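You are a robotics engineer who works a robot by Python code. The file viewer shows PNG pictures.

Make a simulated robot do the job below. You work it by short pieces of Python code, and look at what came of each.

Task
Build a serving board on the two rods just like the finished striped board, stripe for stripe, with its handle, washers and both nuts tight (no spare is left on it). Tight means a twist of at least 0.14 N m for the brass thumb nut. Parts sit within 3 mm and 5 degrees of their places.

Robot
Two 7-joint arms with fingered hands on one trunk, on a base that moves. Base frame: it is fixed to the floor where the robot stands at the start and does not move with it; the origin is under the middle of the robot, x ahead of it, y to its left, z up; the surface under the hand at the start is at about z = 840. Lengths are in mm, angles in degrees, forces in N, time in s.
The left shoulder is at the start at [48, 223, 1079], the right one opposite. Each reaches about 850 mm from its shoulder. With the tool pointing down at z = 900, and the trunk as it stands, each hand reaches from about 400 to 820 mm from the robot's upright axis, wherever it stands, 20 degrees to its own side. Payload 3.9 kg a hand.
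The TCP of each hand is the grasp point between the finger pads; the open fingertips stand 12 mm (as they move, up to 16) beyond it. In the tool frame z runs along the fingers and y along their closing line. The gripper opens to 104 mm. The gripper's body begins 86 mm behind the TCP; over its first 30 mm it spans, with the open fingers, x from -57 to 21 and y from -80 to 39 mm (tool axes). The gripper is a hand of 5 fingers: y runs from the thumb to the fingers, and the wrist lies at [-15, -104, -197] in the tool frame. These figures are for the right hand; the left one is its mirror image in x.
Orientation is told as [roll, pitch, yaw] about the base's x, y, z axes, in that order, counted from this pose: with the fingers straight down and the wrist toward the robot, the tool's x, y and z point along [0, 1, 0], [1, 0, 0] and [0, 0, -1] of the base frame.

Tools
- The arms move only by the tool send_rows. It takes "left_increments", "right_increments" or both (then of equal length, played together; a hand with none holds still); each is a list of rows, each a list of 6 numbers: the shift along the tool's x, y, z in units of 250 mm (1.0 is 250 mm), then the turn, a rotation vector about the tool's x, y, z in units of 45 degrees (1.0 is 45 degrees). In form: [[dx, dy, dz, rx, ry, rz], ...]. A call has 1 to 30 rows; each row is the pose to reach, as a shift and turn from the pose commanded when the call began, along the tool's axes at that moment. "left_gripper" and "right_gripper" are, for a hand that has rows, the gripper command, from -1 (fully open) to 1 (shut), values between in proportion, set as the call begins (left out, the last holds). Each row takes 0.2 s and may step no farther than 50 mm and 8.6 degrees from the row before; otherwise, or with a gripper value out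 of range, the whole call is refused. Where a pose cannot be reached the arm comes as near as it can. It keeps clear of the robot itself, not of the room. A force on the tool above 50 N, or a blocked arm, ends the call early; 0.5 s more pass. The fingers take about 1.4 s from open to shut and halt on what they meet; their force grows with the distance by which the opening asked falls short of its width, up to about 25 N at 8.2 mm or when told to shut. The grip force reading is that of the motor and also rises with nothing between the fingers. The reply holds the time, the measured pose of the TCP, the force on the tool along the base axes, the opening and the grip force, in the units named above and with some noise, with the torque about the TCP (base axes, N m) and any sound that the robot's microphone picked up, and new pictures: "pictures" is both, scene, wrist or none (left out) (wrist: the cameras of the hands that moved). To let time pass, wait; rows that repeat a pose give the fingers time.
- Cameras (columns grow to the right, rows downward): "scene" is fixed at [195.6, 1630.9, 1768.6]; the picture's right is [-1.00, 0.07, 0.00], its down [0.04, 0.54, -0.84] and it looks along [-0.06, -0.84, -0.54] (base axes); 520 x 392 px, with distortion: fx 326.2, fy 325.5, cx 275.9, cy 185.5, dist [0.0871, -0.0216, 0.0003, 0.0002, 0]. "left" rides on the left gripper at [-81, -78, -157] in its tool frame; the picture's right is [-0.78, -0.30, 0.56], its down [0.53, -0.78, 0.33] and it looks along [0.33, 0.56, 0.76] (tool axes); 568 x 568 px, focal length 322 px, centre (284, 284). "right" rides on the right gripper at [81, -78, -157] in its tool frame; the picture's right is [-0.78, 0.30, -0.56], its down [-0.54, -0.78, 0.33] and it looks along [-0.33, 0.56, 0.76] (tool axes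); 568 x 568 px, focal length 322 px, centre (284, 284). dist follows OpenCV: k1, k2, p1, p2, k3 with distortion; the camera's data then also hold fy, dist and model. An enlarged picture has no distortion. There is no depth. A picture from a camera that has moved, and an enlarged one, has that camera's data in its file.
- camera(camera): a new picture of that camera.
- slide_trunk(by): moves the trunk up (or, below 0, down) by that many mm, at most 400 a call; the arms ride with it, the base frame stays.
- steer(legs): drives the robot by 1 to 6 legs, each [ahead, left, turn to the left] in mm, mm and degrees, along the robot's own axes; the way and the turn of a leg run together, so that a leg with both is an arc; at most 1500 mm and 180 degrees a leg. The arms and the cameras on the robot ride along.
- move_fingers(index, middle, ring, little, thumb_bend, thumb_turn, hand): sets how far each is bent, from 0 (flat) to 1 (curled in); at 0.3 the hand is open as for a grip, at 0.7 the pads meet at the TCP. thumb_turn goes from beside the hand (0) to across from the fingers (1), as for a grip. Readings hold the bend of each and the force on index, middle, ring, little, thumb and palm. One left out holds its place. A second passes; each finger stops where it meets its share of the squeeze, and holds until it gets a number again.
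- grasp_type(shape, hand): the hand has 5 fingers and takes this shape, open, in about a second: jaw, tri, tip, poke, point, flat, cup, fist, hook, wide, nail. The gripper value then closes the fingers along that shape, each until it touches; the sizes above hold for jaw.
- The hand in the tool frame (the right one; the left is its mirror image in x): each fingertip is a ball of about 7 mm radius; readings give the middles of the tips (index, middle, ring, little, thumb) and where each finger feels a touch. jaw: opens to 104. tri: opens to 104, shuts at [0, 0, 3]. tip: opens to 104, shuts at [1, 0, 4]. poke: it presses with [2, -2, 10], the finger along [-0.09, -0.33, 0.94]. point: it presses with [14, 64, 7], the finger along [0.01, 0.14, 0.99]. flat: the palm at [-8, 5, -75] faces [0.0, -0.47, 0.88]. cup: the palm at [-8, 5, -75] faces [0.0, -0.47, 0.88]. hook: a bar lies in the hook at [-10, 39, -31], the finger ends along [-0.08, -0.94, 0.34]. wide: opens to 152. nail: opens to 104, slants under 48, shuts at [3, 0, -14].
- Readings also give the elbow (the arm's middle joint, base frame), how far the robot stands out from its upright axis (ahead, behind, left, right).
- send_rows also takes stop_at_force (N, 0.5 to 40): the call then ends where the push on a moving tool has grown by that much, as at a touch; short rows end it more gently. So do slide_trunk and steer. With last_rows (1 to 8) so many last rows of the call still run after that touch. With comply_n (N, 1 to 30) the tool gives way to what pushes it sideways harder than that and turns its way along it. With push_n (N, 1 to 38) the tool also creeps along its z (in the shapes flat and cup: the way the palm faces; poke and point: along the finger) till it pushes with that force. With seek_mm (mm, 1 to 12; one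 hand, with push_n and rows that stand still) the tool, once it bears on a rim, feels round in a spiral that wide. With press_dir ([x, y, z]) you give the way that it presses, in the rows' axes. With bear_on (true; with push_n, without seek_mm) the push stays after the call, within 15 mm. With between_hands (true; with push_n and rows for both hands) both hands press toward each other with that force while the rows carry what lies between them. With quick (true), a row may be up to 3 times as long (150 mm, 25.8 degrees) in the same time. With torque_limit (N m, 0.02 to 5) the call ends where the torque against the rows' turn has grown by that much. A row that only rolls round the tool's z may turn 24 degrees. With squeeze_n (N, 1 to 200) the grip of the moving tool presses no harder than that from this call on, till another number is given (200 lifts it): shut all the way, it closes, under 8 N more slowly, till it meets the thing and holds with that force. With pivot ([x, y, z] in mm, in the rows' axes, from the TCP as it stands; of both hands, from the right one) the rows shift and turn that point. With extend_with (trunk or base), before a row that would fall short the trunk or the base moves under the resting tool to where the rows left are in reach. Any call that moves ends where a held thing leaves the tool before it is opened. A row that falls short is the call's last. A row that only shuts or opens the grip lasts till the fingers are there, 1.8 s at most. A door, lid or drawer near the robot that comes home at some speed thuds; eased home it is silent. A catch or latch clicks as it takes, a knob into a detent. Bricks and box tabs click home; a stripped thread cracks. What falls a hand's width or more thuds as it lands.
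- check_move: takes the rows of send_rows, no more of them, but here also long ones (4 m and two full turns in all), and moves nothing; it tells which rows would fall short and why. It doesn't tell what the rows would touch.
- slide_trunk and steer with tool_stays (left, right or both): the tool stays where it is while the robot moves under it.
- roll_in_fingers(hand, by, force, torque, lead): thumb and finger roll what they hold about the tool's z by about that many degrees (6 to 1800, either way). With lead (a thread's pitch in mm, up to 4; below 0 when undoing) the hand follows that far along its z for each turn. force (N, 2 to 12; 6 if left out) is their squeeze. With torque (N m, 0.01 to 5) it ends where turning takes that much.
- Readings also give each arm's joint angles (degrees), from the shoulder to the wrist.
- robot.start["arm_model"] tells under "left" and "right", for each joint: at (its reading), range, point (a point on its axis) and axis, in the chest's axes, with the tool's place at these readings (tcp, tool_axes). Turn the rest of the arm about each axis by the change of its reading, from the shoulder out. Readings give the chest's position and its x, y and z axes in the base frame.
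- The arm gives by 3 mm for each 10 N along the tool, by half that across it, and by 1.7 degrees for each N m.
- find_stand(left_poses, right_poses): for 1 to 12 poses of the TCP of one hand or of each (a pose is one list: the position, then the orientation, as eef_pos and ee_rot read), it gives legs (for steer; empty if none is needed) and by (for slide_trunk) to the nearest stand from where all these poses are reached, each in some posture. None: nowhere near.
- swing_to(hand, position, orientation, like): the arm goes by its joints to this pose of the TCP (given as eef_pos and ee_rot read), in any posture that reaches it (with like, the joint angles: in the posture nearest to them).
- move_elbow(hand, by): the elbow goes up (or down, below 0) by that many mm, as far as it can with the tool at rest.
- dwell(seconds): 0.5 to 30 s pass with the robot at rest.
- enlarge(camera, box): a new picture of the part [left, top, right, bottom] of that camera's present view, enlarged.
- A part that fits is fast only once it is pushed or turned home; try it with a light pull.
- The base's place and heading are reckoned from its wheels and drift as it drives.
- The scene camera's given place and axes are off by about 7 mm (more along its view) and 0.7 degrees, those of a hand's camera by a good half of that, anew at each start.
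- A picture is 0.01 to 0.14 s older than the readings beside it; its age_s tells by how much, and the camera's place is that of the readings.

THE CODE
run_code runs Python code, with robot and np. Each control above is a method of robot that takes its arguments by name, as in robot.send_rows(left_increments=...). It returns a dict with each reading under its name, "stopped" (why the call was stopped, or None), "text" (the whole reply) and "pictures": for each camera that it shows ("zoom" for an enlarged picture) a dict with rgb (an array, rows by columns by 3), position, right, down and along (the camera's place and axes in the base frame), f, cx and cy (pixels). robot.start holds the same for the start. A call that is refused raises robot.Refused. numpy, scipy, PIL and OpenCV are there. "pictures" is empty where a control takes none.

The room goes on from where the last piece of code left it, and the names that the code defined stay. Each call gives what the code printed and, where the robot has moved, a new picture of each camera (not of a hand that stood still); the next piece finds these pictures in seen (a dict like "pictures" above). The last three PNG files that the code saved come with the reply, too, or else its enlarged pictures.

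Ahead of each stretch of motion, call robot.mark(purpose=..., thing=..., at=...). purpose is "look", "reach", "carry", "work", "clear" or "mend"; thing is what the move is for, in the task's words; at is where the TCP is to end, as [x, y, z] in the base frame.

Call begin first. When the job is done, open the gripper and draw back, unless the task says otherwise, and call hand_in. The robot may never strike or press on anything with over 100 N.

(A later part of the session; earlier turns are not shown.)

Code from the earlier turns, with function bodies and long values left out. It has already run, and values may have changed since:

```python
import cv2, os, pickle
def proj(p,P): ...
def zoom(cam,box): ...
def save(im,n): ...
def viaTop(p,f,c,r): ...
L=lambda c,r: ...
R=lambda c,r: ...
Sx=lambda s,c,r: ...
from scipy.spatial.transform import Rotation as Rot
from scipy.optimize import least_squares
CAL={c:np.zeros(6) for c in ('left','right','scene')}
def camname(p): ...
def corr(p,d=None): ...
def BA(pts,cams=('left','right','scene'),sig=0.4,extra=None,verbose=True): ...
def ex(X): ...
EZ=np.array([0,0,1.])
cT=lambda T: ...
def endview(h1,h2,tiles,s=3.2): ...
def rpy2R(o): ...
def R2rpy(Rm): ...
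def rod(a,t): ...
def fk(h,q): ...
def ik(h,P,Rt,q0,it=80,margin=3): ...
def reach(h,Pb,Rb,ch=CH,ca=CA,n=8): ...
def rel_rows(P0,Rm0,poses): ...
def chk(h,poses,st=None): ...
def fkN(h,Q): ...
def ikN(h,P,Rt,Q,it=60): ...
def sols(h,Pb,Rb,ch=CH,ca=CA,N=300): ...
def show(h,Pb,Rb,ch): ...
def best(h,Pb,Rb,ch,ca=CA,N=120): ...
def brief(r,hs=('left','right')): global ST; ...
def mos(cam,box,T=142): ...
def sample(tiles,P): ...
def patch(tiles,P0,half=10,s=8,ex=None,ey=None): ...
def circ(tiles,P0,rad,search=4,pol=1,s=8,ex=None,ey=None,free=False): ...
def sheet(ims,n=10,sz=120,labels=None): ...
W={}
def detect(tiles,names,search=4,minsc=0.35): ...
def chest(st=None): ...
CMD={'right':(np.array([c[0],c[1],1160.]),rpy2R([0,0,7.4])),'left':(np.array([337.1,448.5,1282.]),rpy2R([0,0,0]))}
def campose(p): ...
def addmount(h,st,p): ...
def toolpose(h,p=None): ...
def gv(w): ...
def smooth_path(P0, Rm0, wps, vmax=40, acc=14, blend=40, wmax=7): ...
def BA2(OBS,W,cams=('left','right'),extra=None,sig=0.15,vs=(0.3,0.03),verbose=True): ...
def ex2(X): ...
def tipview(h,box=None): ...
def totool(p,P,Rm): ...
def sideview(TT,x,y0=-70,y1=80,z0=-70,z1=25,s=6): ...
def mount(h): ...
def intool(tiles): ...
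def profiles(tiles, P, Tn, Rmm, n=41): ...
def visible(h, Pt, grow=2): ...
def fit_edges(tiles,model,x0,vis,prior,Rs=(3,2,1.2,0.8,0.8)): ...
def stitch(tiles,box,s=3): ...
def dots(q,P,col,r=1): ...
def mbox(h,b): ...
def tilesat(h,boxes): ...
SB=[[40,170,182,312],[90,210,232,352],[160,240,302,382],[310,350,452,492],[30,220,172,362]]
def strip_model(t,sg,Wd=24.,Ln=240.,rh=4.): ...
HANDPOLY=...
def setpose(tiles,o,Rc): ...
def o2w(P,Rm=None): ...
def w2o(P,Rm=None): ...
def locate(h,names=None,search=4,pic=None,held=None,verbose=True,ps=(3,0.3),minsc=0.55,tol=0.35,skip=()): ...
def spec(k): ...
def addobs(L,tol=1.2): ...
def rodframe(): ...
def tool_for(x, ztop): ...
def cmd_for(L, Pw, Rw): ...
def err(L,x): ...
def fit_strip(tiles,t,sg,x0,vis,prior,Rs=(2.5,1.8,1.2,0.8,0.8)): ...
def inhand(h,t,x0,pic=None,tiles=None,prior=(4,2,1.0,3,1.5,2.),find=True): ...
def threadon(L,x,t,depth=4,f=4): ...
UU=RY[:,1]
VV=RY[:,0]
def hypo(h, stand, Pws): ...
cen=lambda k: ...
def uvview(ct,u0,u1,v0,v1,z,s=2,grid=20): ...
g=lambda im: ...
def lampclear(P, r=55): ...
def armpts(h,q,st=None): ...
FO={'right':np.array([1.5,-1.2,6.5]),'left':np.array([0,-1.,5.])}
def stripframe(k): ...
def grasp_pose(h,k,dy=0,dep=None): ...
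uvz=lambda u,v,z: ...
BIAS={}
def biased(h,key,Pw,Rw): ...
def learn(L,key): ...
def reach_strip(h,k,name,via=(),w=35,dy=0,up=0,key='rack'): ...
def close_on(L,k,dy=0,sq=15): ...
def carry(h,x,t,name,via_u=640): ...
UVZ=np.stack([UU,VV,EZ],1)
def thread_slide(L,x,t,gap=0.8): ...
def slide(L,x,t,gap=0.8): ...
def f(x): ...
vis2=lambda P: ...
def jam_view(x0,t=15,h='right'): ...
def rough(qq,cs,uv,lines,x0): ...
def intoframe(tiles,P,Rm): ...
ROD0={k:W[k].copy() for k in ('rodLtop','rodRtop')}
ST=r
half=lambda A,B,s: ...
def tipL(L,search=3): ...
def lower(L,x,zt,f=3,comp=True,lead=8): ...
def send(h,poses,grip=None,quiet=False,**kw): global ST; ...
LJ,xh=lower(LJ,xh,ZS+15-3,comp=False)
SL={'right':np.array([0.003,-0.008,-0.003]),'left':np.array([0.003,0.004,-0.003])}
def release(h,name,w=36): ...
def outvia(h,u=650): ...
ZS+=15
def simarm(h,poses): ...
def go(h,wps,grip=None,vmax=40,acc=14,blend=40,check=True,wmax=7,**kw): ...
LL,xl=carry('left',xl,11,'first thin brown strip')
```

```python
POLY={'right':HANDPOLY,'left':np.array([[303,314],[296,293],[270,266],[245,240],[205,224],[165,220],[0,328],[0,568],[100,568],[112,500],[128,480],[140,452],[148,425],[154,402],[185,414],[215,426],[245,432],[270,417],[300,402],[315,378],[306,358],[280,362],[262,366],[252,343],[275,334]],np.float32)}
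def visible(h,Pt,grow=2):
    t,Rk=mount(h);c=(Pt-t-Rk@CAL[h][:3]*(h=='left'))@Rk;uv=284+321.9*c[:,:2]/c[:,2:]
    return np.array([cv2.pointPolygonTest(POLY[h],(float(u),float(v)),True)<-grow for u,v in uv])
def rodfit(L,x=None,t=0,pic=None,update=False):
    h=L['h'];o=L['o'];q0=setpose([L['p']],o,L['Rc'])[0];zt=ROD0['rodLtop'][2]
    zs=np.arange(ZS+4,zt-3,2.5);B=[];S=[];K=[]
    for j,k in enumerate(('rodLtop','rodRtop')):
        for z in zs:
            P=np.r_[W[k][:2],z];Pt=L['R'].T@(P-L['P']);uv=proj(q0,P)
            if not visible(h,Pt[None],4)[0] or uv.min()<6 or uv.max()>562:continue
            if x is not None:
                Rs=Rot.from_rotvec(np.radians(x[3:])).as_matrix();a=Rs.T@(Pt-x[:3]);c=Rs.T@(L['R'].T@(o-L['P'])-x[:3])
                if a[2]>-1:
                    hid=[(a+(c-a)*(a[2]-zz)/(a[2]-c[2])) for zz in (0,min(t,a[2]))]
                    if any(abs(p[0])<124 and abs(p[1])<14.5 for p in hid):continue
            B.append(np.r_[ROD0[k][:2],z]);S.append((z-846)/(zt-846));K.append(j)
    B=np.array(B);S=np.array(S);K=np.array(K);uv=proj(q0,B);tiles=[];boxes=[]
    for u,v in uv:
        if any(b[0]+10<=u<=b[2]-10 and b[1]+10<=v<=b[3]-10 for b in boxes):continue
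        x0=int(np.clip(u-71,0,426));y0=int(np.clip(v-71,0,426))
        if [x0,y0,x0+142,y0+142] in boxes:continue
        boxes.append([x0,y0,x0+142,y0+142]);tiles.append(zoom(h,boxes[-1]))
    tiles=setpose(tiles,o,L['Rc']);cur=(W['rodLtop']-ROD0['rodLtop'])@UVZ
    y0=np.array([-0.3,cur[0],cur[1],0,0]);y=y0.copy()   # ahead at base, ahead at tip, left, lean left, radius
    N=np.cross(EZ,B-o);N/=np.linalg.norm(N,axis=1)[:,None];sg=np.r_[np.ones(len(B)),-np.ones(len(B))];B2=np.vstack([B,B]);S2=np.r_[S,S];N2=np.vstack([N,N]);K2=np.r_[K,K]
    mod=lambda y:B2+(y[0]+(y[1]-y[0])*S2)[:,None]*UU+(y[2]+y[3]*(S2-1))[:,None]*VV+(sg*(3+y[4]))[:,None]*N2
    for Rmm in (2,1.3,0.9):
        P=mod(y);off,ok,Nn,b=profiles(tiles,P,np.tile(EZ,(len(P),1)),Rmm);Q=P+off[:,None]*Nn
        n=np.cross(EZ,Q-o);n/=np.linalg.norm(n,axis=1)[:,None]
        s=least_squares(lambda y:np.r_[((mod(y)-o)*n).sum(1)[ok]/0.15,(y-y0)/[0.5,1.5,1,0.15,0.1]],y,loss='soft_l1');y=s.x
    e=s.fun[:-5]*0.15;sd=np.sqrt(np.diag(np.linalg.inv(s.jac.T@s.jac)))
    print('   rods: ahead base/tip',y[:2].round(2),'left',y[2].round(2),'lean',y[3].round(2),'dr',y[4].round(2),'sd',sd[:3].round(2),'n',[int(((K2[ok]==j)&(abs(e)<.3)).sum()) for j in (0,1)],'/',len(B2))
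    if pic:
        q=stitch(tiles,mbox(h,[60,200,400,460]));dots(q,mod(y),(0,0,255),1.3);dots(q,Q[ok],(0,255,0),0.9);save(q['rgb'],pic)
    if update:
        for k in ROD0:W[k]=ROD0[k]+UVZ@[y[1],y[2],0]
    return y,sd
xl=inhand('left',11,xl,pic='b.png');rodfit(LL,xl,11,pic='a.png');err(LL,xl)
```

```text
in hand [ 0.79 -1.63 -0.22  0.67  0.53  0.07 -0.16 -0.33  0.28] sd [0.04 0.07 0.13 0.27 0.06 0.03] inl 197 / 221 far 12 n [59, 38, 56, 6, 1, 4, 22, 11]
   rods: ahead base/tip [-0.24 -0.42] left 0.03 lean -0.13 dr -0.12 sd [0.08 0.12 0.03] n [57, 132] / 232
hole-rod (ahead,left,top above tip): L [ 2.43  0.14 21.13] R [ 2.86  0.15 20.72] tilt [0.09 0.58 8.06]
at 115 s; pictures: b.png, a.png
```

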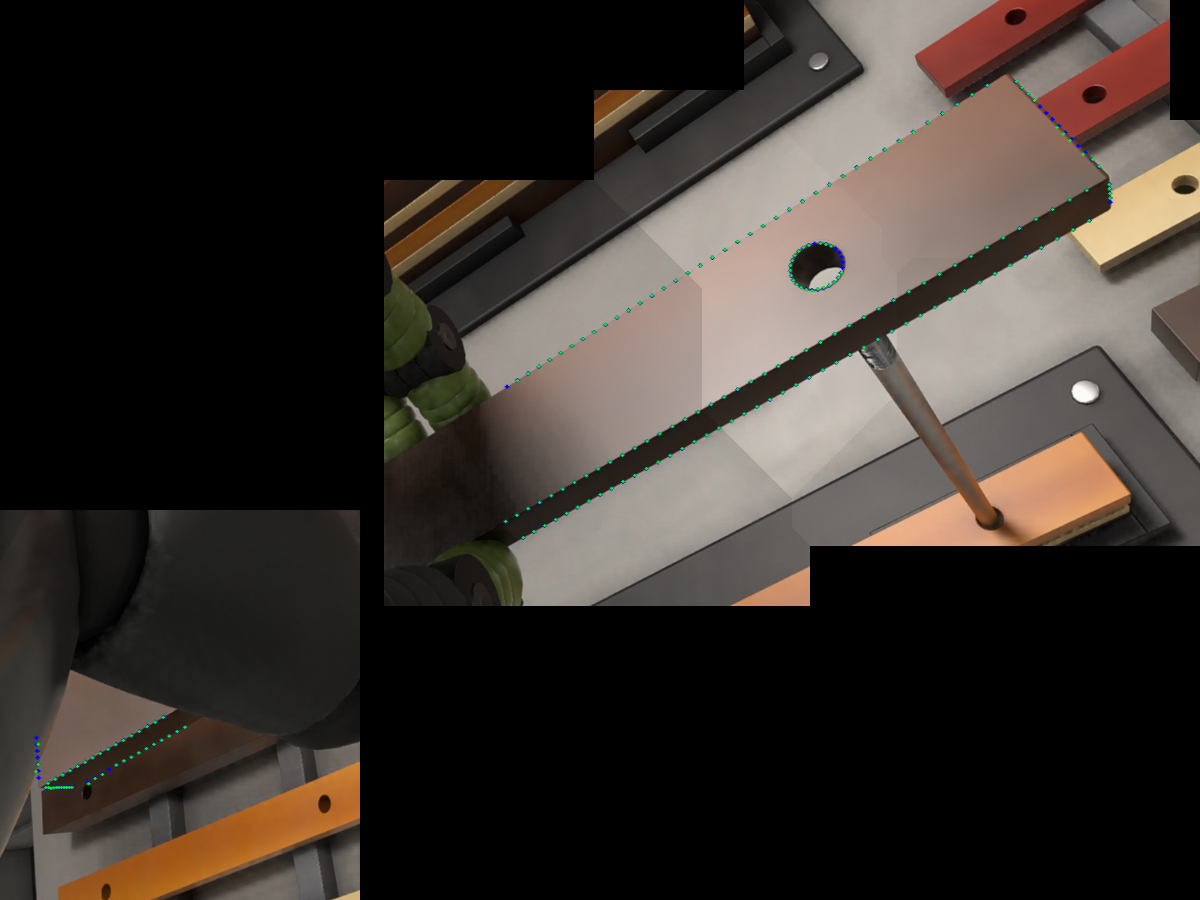

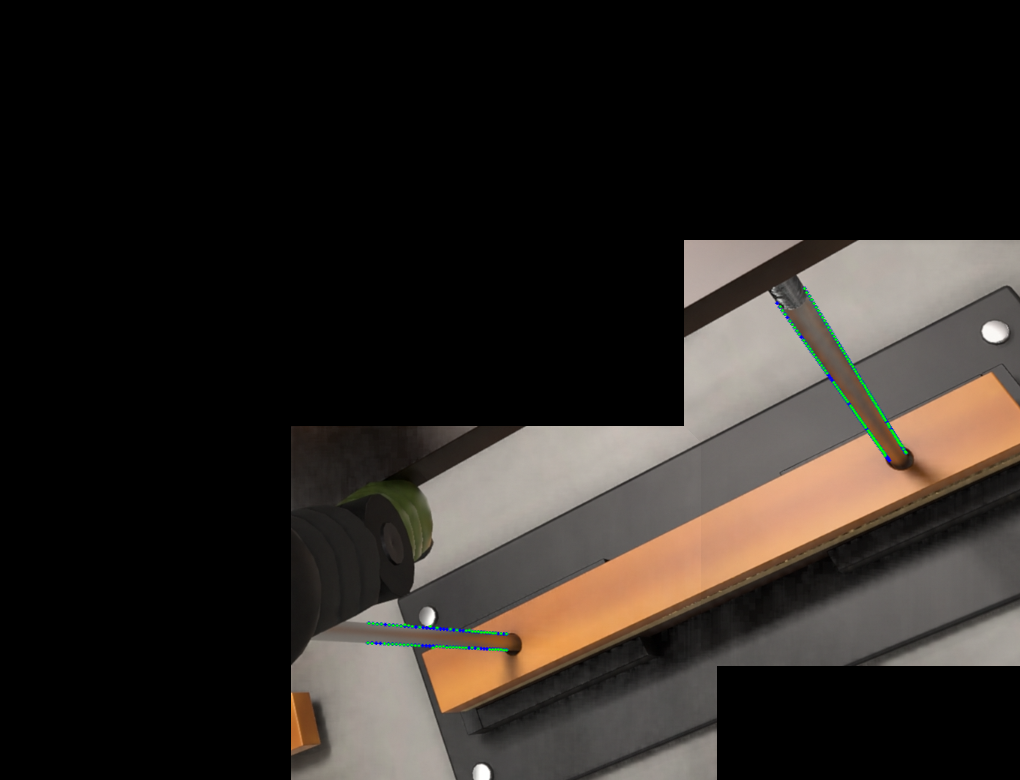

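```python
def look(h,x,t,pic=None,find=False):
    L=locate(h,verbose=False);x=inhand(h,t,x,find=find,pic=pic);rodfit(L,x,t,update=True);e=err(L,x);return L,x,e
def lower(L,x,t,zt,f=3,lead=6,comp=1):
    h=L['h'];z0=(L['P']+L['R']@x[:3])[2];dz=z0-zt;lead=min(lead,dz/2)
    a=cmd_for(L,*tool_for(x,z0-lead));Pw,Rw=tool_for(x,zt);b=cmd_for(L,Pw-UVZ@SL[h]*dz*comp,Rw)
    poses=smooth_path(*CMD[h],[a],vmax=4,acc=6,wmax=1.2);n=int(np.ceil((dz-lead)/10))
    poses+=[(a[0]+(b[0]-a[0])*(i+1)/n,b[1]) for i in range(n)]
    r=send(h,poses,stop_at_force=f);L,x,e=look(h,x,t,pic='b.png')
    print('   dz',dz.round(),'gap',(e[:,2]+rodframe()[0][2]-t-ZS).round(1),'elbow',r[h+'_elbow']);return L,x,e
def thread(L,x,t):
    depth=min(4,max(0,1104.3-min(t,12)-ZS-3));r=threadon(L,x,t,depth,f=3)
    L,x,e=look(L['h'],x,t,pic='b.png');ok=r['stopped'] is None and np.abs(e[:,:2]).max()<2 and abs(e[0,2]-e[1,2])<3
    if not ok:print('CHECK')
    return L,x,ok
rodfit(LL,xl,11,update=True)
LL,xl,ok=thread(LL,xl,11)
if ok: LL,xl,e=lower(LL,xl,11,1005,comp=0)
```

```text
rods: ahead base/tip [-0.2  -0.46] left 0.03 lean -0.13 dr -0.12 sd [0.09 0.12 0.03] n [58, 126] / 232
t 116.7 left [572.7, 280.6, 1113.7] [-0.5, -0.5, 7.7] F [-0.7, 0.6, -0.5] T [0.02, 0.02, 0.0] w 18.8 q [105, 20, -79, 113, 70, -100, 89] | cmd [ 570.1  281.4 1114.4] [-0.5 -0.8  7.8]
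   STOP stopped in row 7 (left hand): the force on the tool changed by as much as was asked; the commanded pose now li
in hand [ 0.66 -1.44  0.16  1.05  2.43 -0.08 -0.03 -0.49  0.32] sd [0.04 0.08 0.15 0.28 0.07 0.03] inl 201 / 218 far 11 n [59, 40, 54, 10, 1, 5, 22, 10]
   rods: ahead base/tip [-0.25 -0.71] left 0.0 lean -0.07 dr -0.11 sd [0.11 0.18 0.04] n [48, 110] / 198
hole-rod (ahead,left,top above tip): L [-0.02 -1.46 12.  ] R [-0.44 -1.36  6.47] tilt [1.93 0.56 7.77]
CHECK
at 117 s; pictures: scene, left, b.png
```

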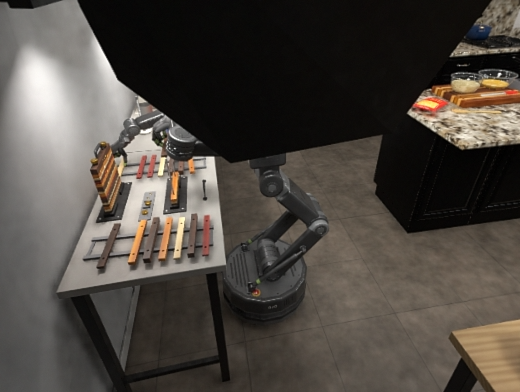

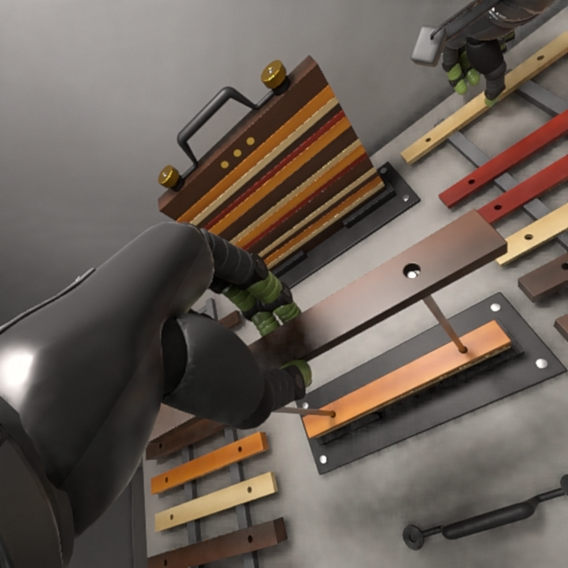

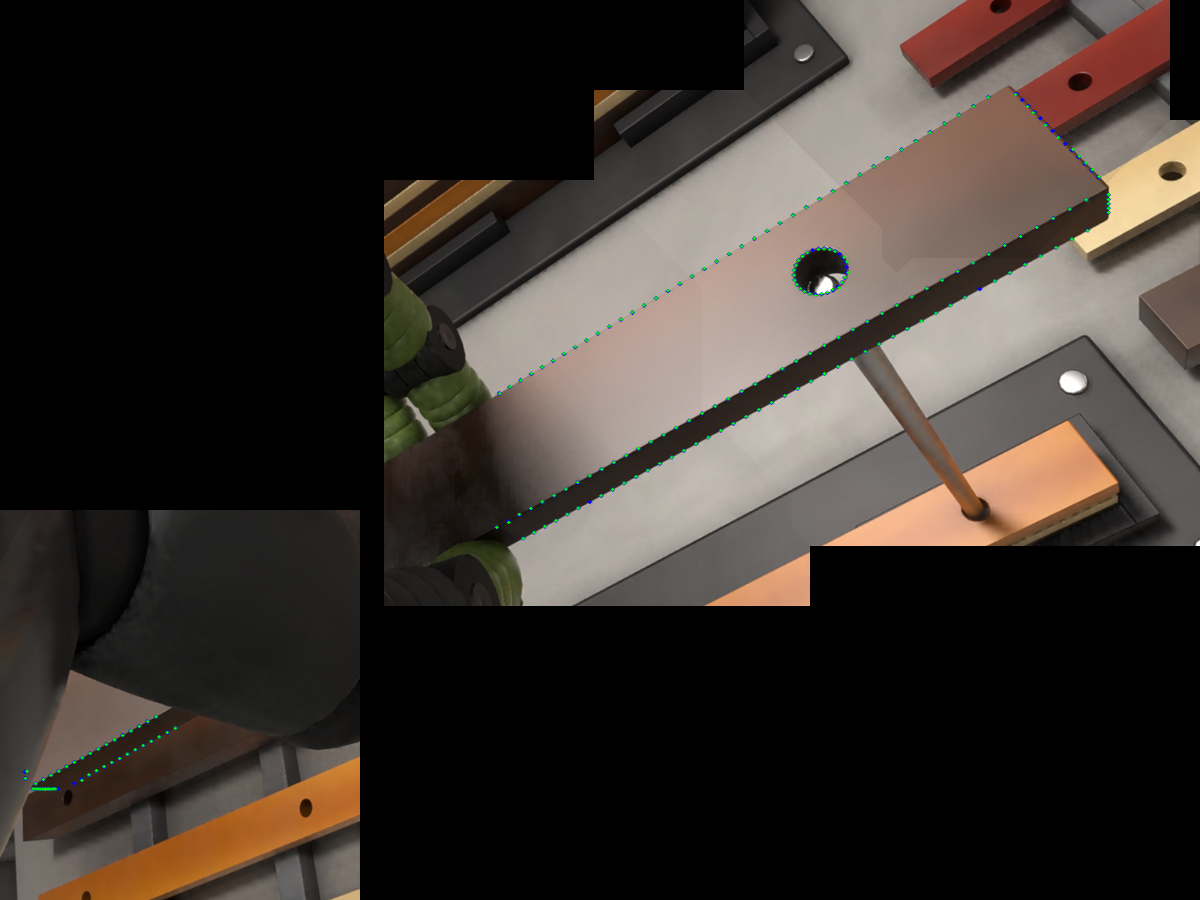

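```python
def nudge(L,x,t,zt):
    h=L['h'];a=cmd_for(L,*tool_for(x,zt));r=send(h,smooth_path(*CMD[h],[a],vmax=3,acc=3,wmax=1.2),stop_at_force=3)
    L,x,e=look(h,x,t,pic='b.png');learn(L,'top');return L,x,e
learn(LL,'top')
LL,xl,e=nudge(LL,xl,11,1104.3+11)
```

```text
bias top [ 1.81 -0.7  -0.65] [-0.05  0.26 -0.12]
t 117.7 left [572.0, 281.3, 1114.3] [-2.3, -1.3, 8.4] F [-1.7, -0.9, -0.8] T [0.04, 0.01, 0.01] w 19.6 q [105, 21, -79, 114, 68, -99, 91] | cmd [ 570.1  282.9 1116.2] [-2.4 -1.3  8. ]
in hand [ 0.8  -1.54  0.13 -0.06 -0.97  0.96 -0.02 -0.26  0.32] sd [0.04 0.06 0.1  0.26 0.06 0.03] inl 185 / 223 far 14 n [57, 35, 49, 9, 6, 0, 21, 8]
   rods: ahead base/tip [-0.21 -0.47] left -0.07 lean -0.09 dr -0.11 sd [0.09 0.14 0.03] n [55, 123] / 214
hole-rod (ahead,left,top above tip): L [ 1.11 -0.15  6.14] R [-1.13  0.14 15.2 ] tilt [-3.3  -1.4   7.18]
   bias top [ 2.18 -0.86 -0.94] [0.07 0.03 0.16]
at 118 s; pictures: scene, b.png
```

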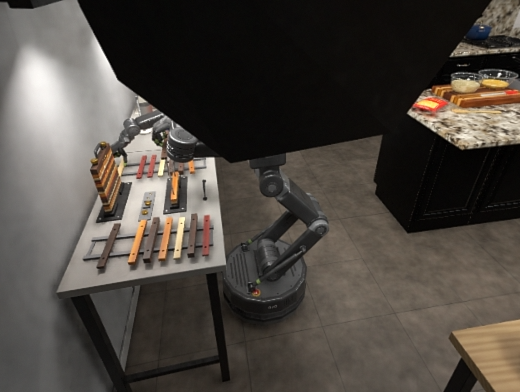

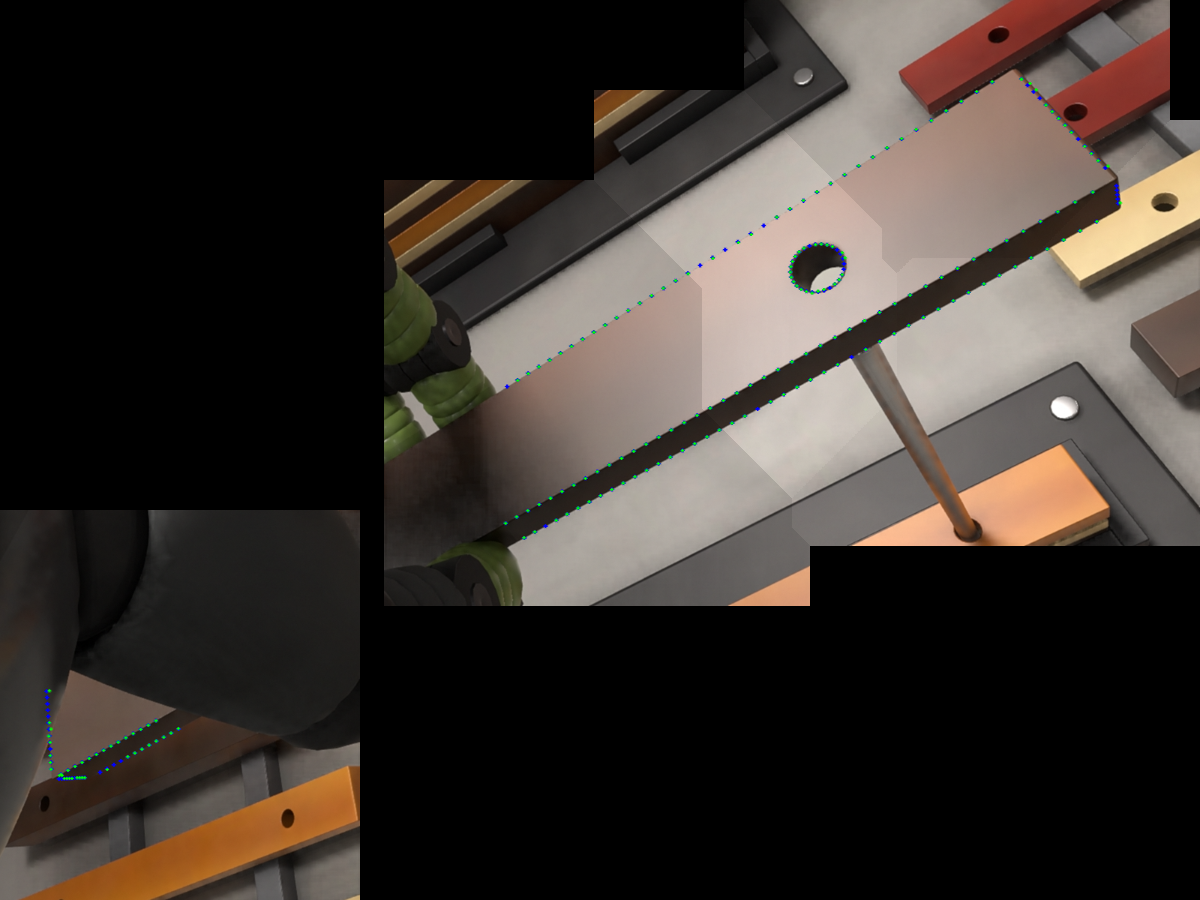

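```python
xl=inhand('left',11,xl,pic='b.png',find=False,prior=(4,2,2,3,3,2.));e=err(LL,xl)
print(ST['left_finger forces'],ST.get('left_touch'),ST['left_fingertips'])
```

```text
in hand [ 0.77 -1.56  0.12 -0.09 -0.95  0.95 -0.04 -0.25  0.35] sd [0.04 0.06 0.1  0.24 0.06 0.03] inl 188 / 223 far 16 n [52, 36, 53, 9, 7, 0, 22, 9]
hole-rod (ahead,left,top above tip): L [ 1.08 -0.18  6.19] R [-1.14  0.11 15.19] tilt [-3.28 -1.43  7.19]
[7.2, 6.4, 0.0, 0.0, 13.8, 0.0] [[-10.0, 11.6, 2.2], [9.4, 11.9, 3.8], None, None, [0.5, -11.3, 3.2]] [[-10.4, 15.8, 3.2], [9.6, 16.8, 4.0], [25.5, -4.6, -66.1], [36.8, -4.8, -70.5], [-0.1, -16.9, 3.2]]
at 118 s; pictures: b.png
```

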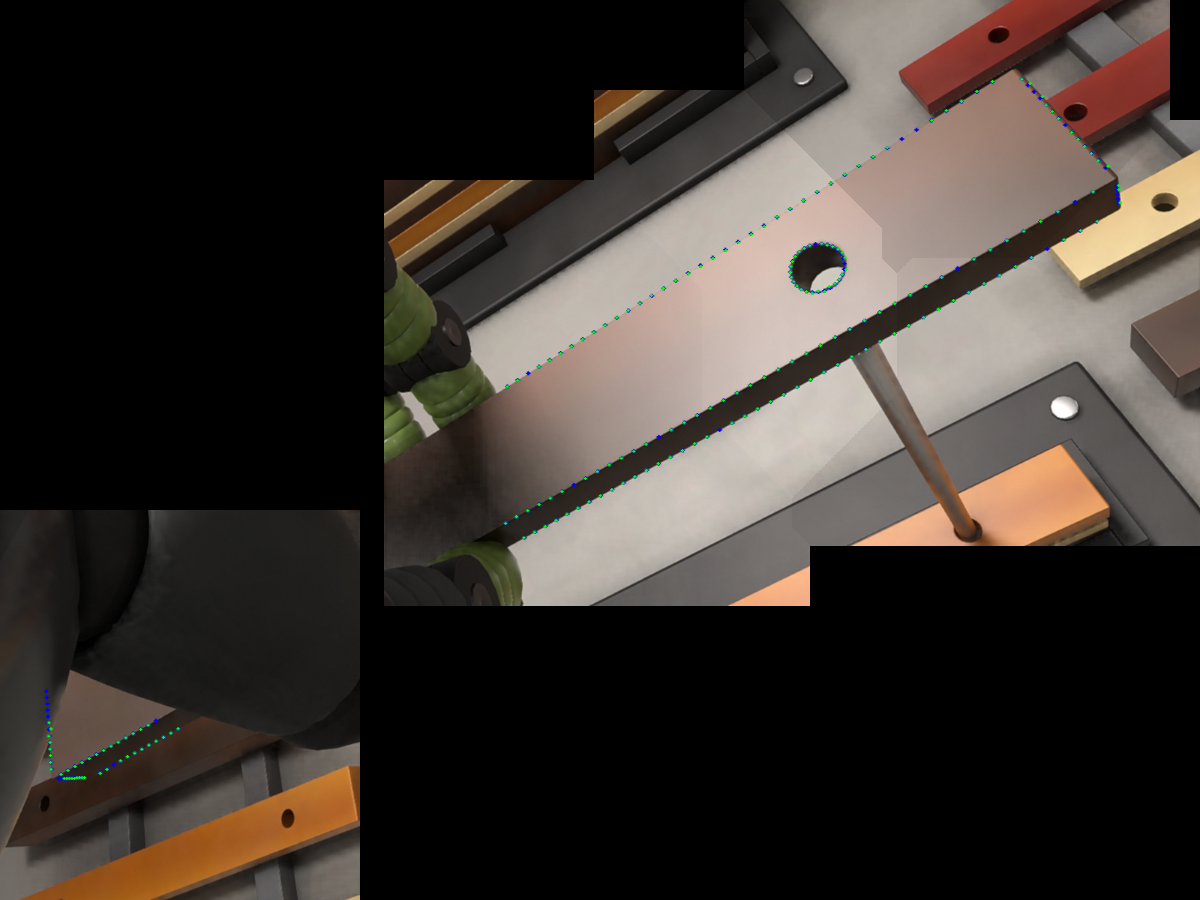

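```python
Pw,Rw=tool_for(xl,1104.3+10.7);Rt=Rot.from_rotvec(np.radians(-3.2)*UU).as_matrix()
top=np.r_[rodframe()[0][:2],1104.3+10.7];a=cmd_for(LL,top+Rt@(Pw-top),Rt@Rw)
b=cmd_for(LL,*tool_for(xl,1104.3+5));c_=cmd_for(LL,*tool_for(xl,1104.3-4))
poses=[a,a]+smooth_path(*a,[b],vmax=2,acc=3,wmax=0.9)+smooth_path(*b,[c_],vmax=3,acc=4)
r=send('left',poses,stop_at_force=3);LL,xl,e=look('left',xl,11,pic='b.png');learn(LL,'top')
```

```text
t 120.0 left [570.9, 282.0, 1101.2] [0.9, 0.1, 8.8] F [-0.3, -0.1, 0.3] T [-0.02, 0.03, -0.01] w 20.3 q [104, 19, -80, 113, 69, -101, 90] | cmd [ 570.1  282.9 1101.3] [0.9 0.1 8.7]
in hand [ 0.77 -1.77 -0.38 -0.29 -0.92  0.61 -0.16 -0.2   0.43] sd [0.03 0.06 0.11 0.28 0.05 0.02] inl 187 / 225 far 9 n [56, 36, 50, 6, 6, 5, 25, 3]
   rods: ahead base/tip [-0.46  0.13] left -0.09 lean -0.08 dr -0.11 sd [0.15 0.35 0.05] n [36, 99] / 172
hole-rod (ahead,left,top above tip): L [-1.7   0.43 -3.17] R [-1.15  0.44 -3.15] tilt [-0.06 -0.13  8.1 ]
   bias top [ 1.5  -0.53 -0.55] [-0.02  0.08  0.02]
at 120 s; pictures: scene, left, b.png
```

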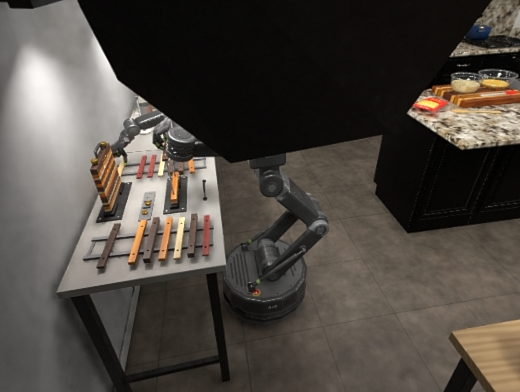

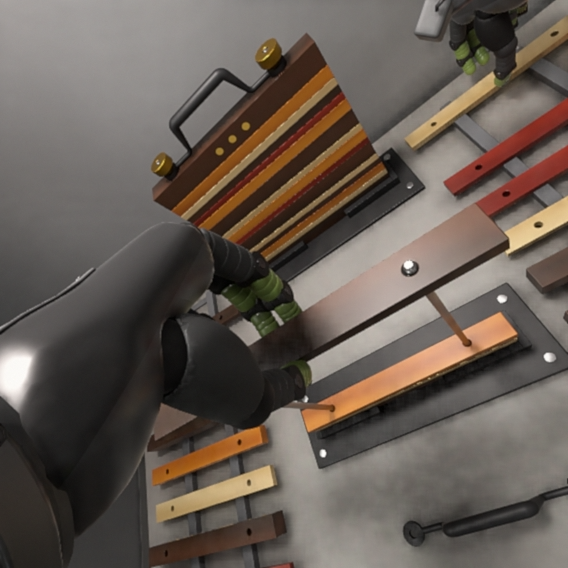

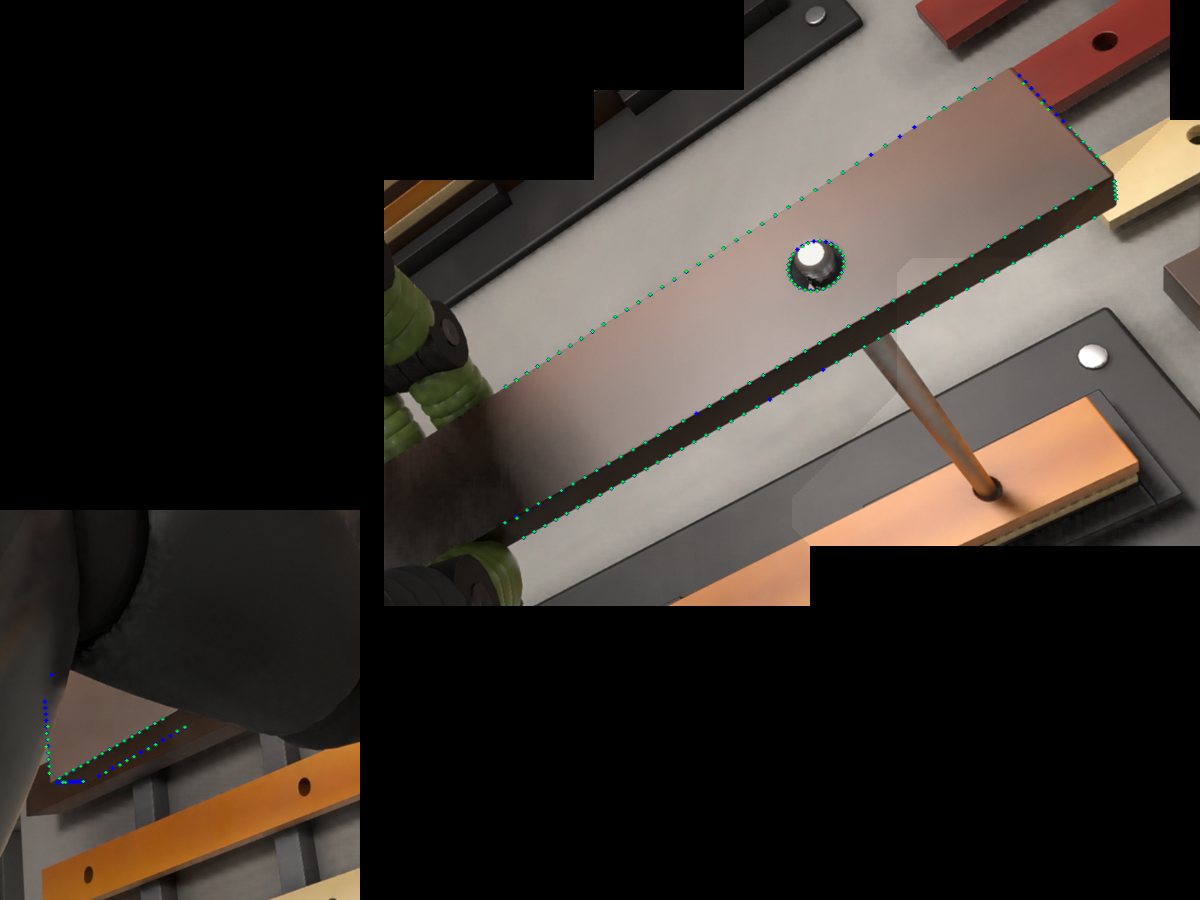

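```python
import inspect
_rf=rodfit
def rodfit(L,x=None,t=0,pic=None,update=False):
    y,sd=_rf(L,x,t,pic,False)
    if update:
        w=1/(1+(sd[1]/0.15)**2);u=w*y[1]+(1-w)*(-0.45)
        for k in ROD0:W[k]=ROD0[k]+UVZ@[u,y[2],0]
    return y,sd
for k in ROD0:W[k]=ROD0[k]+UVZ@[-0.45,-0.07,0]
LL,xl,e=lower(LL,xl,11,1005,comp=0);learn(LL,'mid')
```

```text
t 124.4 left [570.7, 281.7, 1005.2] [0.9, 0.2, 8.8] F [-0.4, 0.6, 0.0] T [0.04, 0.01, -0.02] w 19.3 q [96, 20, -89, 117, 57, -96, 96] | cmd [ 571.   282.6 1005.1] [0.9 0.2 8.5]
in hand [ 0.24  0.27  3.43  0.89  0.65  0.71 -0.01 -0.03  0.43] sd [0.04 0.06 0.11 0.32 0.06 0.03] inl 170 / 224 far 3 n [55, 24, 52, 13, 2, 5, 19, 0]
   rods: ahead base/tip [-0.26 -0.95] left -0.48 lean -0.24 dr -0.11 sd [0.49 1.13 0.07] n [0, 110] / 124
hole-rod (ahead,left,top above tip): L [   1.91   -0.59 -100.46] R [   2.19   -0.52 -104.99] tilt [1.57 1.08 8.03]
   dz 96.0 gap [97.  92.5] elbow [439.0, 578.9, 1203.8]
   bias mid [ 1.58 -1.05 -0.09] [-0.   -0.04  0.23]
at 124 s; pictures: scene, left, b.png
```

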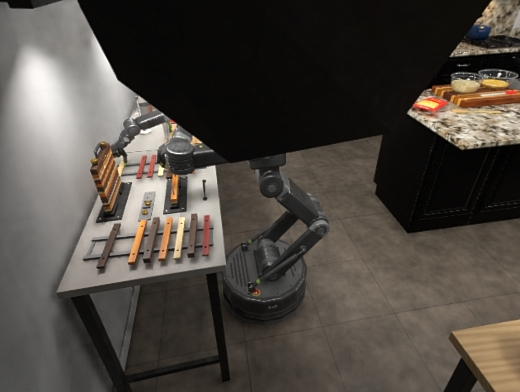

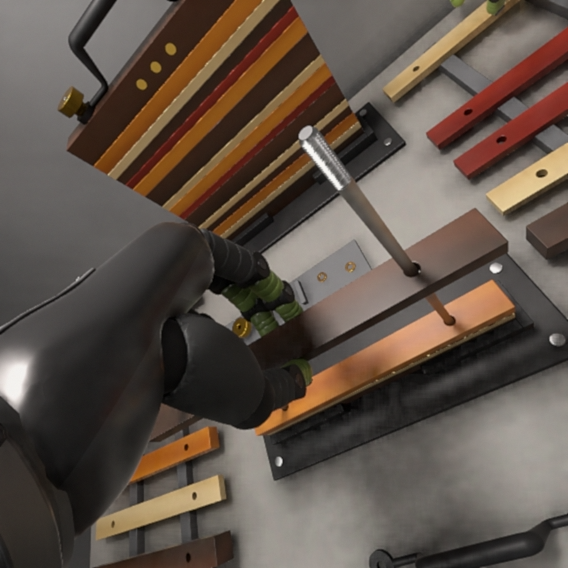

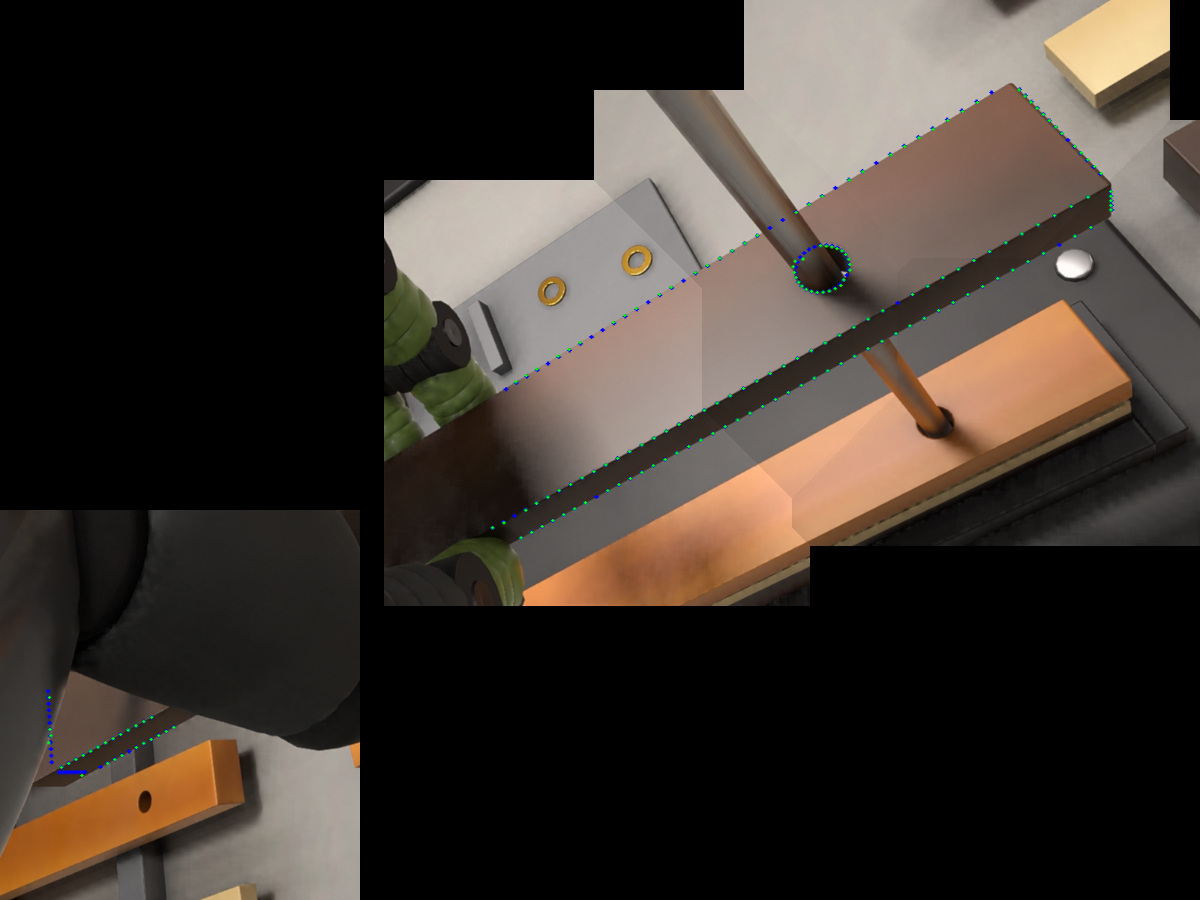

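```python
POLY['left']=np.array([[303,314],[296,293],[270,266],[245,240],[205,224],[165,220],[0,328],[0,568],[100,568],[120,500],[138,475],[150,448],[157,425],[163,404],[185,414],[215,426],[245,432],[270,417],[300,402],[315,378],[306,358],[280,362],[262,366],[252,343],[275,334]],np.float32)
def inhand(h,t,x0,pic=None,tiles=None,prior=(4,2,0.6,3,1.5,2.),find=True,starts=(0,-1.2,1.2,-2.4,2.4)):
    tiles=tiles or tilesat(h,SB);TT=intool(tiles);sg=1 if h=='right' else -1;x0=np.array(x0,float)[:6]
    if find:
        Rs=Rot.from_rotvec(np.radians(x0[3:])).as_matrix();H=x0[:3]+Rs@[sg*80,0,0]
        P,sc,_=circ(TT,H,4.1,5,1,ex=np.array([1.,0,0]),ey=np.array([0,1.,0]));d=P-H;x0[0]+=d[0];x0[5]+=sg*np.degrees(d[1]/80)*0.6;x0[1]+=0.4*d[1]
    out=[]
    for d in starts:
        x1=x0.copy();x1[4]+=d
        x,inf=fit_strip(TT,t,sg,x1,lambda P:visible(h,P),np.array(prior))
        sc=np.exp(-0.5*(inf['e']/0.15)**2).sum()+1.0*inf['far']-2*((x[2]-x0[2])/prior[2])**2*0.5-((x[6:]/[0.2,0.25,0.35])**2).sum()*0.5
        out.append((sc,x,inf))
    out.sort(key=lambda a:-a[0]);sc,x,inf=out[0]
    print('   in hand',x.round(2),'inl',int((abs(inf['e'])<0.2).sum()),'/',inf['n'],'far',inf['far'],'alts',[(round(a[0]),round(a[1][2],1),round(a[1][4],1)) for a in out[:5]].__repr__().replace('np.float64',''))
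    if pic:
        q=stitch(TT,mbox(h,[30,180,430,480]));dots(q,inf['P'],(0,0,255),1.5);dots(q,inf['Q'],(0,255,0),1);save(q['rgb'],pic)
    return x[:6]
xl=inhand('left',11,[0.7,-1.7,-0.2,0,0,0.6],pic='a.png',find=False);e=err(LL,xl)
```

```text
in hand [ 0.18 -1.41 -0.41  0.62  2.4  -0.01 -0.27 -0.11  0.4 ] inl 192 / 207 far 5 alts [(190, (-0.4), (2.4)), (189, (-0.4), (2.4)), (188, (-0.4), (2.4)), (188, (-0.4), (2.4)), (188, (-0.4), (2.4))]
hole-rod (ahead,left,top above tip): L [ -0.74  -0.85 -94.16] R [   1.5    -0.55 -103.6 ] tilt [3.33 0.79 8.75]
at 124 s; pictures: a.png
```

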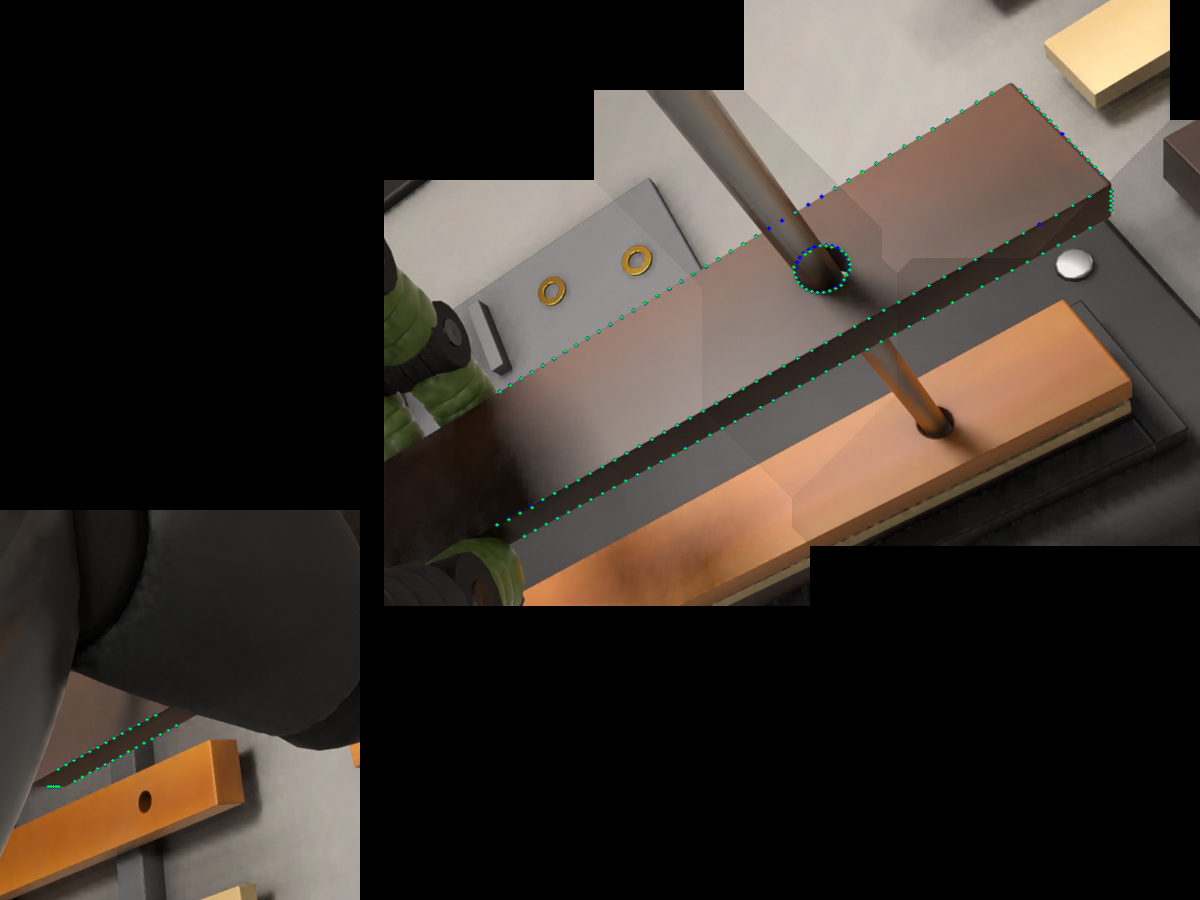

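```python
SL={'right':np.array([0.003,-0.007,-0.003]),'left':np.array([0.001,-0.006,0.0])}
xg=xl.copy();xg[4]=1.0;xg[5]=0.2
LL,xl,e=lower(LL,xg,11,955,lead=4);learn(LL,'mid')
```

```text
t 127.3 left [571.0, 283.5, 954.3] [-0.8, -0.3, 8.0] F [0.8, -1.1, 0.6] T [-0.01, -0.01, -0.01] w 19.4 q [90, 21, -94, 118, 48, -91, 98] | cmd [570.5 283.5 954.7] [-1.  -0.6  7.9]
   in hand [-0.06 -1.2  -0.14  0.75  1.49 -0.6  -0.26 -0.12  0.42] inl 190 / 214 far 8 alts [(193, (-0.1), (1.5)), (192, (-0.2), (1.4)), (187, (-0.2), (1.4)), (185, (-0.1), (1.5)), (184, (-0.2), (1.5))]
   rods: ahead base/tip [-0.2  -1.24] left -0.26 lean -0.03 dr -0.08 sd [0.51 1.32 0.06] n [0, 105] / 112
hole-rod (ahead,left,top above tip): L [  -0.87    0.91 -148.78] R [   0.92    0.94 -150.69] tilt [0.63 0.33 8.54]
   dz 50.0 gap [48.7 46.8] elbow [435.3, 589.5, 1167.0]
   bias mid [ 1.29  0.01 -0.2 ] [0.11 0.19 0.07]
at 127 s; pictures: scene, left, b.png
```

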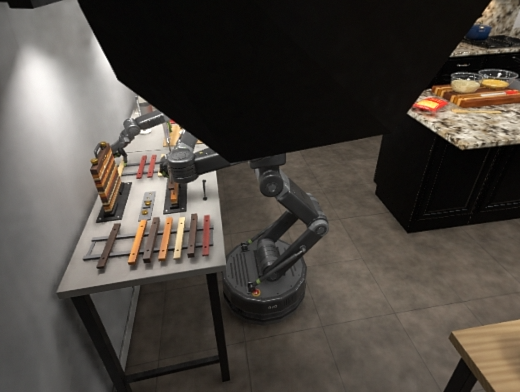

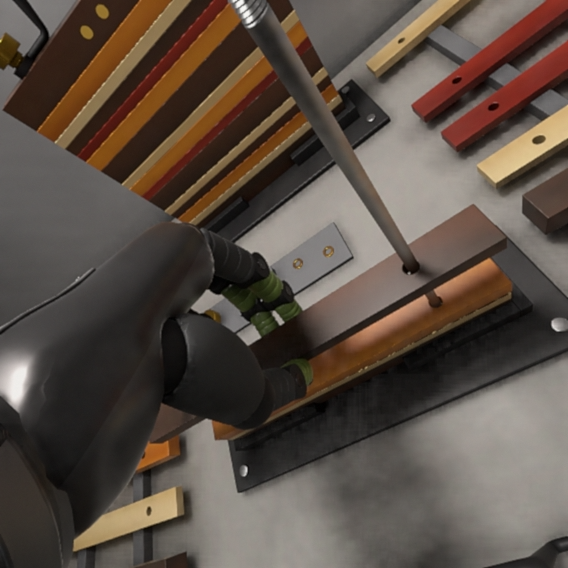

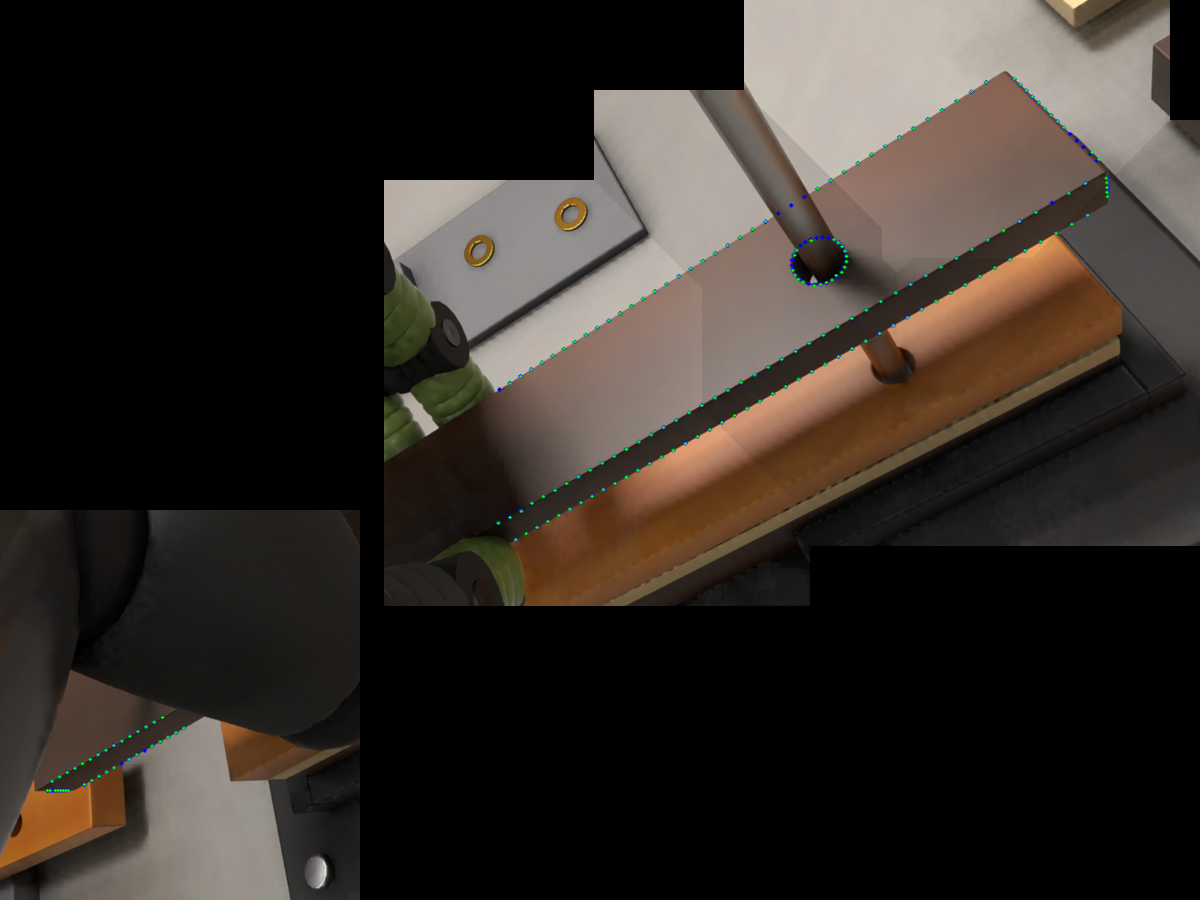

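```python
def lower(L,x,t,zt,f=3,lead=6,comp=1,gain=0.7):
    h=L['h'];z0=(L['P']+L['R']@x[:3])[2];dz=z0-zt;lead=min(lead,dz/2)
    Pa,Ra=tool_for(x,z0-lead);keep=(1-gain)*((L['P']-Pa)@VV)*VV
    a=cmd_for(L,Pa+keep,Ra);Pw,Rw=tool_for(x,zt);b=cmd_for(L,Pw+keep-UVZ@SL[h]*dz*comp,Rw)
    poses=smooth_path(*CMD[h],[a],vmax=4,acc=6,wmax=1.2);n=int(np.ceil((dz-lead)/10))
    poses+=[(a[0]+(b[0]-a[0])*(i+1)/n,b[1]) for i in range(n)]
    r=send(h,poses,stop_at_force=f);L,x,e=look(h,x,t,pic='b.png');L['gap']=e[:,2]+rodframe()[0][2]-t-ZS
    print('   dz',dz.round(),'gap',L['gap'].round(1),'elbow',r[h+'_elbow']);learn(L,'low');return L,x,e
LL,xl,e=lower(LL,xl,11,ZS+11-3,comp=0)
```

```text
t 130.3 left [572.5, 282.6, 906.6] [-1.4, -0.9, 7.5] F [0.5, -0.2, -0.7] T [0.04, -0.01, -0.01] w 18.6 q [85, 21, -98, 117, 41, -87, 100] | cmd [570.6 282.9 906.8] [-1.6 -0.9  7.2]
   STOP stopped in row 7 (left hand): the force on the tool changed by as much as was asked; the commanded pose now li
   in hand [ 1.63 -1.87 -1.93 -0.33  0.31  0.08  0.82  0.28  0.24] inl 168 / 211 far 9 alts [(152, (-1.9), (0.3)), (150, (-1.1), (1.0)), (147, (-1.5), (0.8)), (146, (-1.3), (0.9)), (145, (-1.5), (0.7))]
   rods: ahead base/tip [-0.21 -0.94] left 0.42 lean 0.25 dr -0.08 sd [0.51 1.38 0.09] n [0, 98] / 100
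hole-rod (ahead,left,top above tip): L [   0.65    1.35 -197.7 ] R [  -0.99    1.39 -194.65] tilt [-1.15 -1.15  7.34]
   dz 51.0 gap [-0.2  2.8] elbow [433.8, 587.6, 1142.7]
   bias low [ 1.79  0.1  -0.44] [0.15 0.13 0.17]
at 130 s; pictures: scene, left, b.png
```

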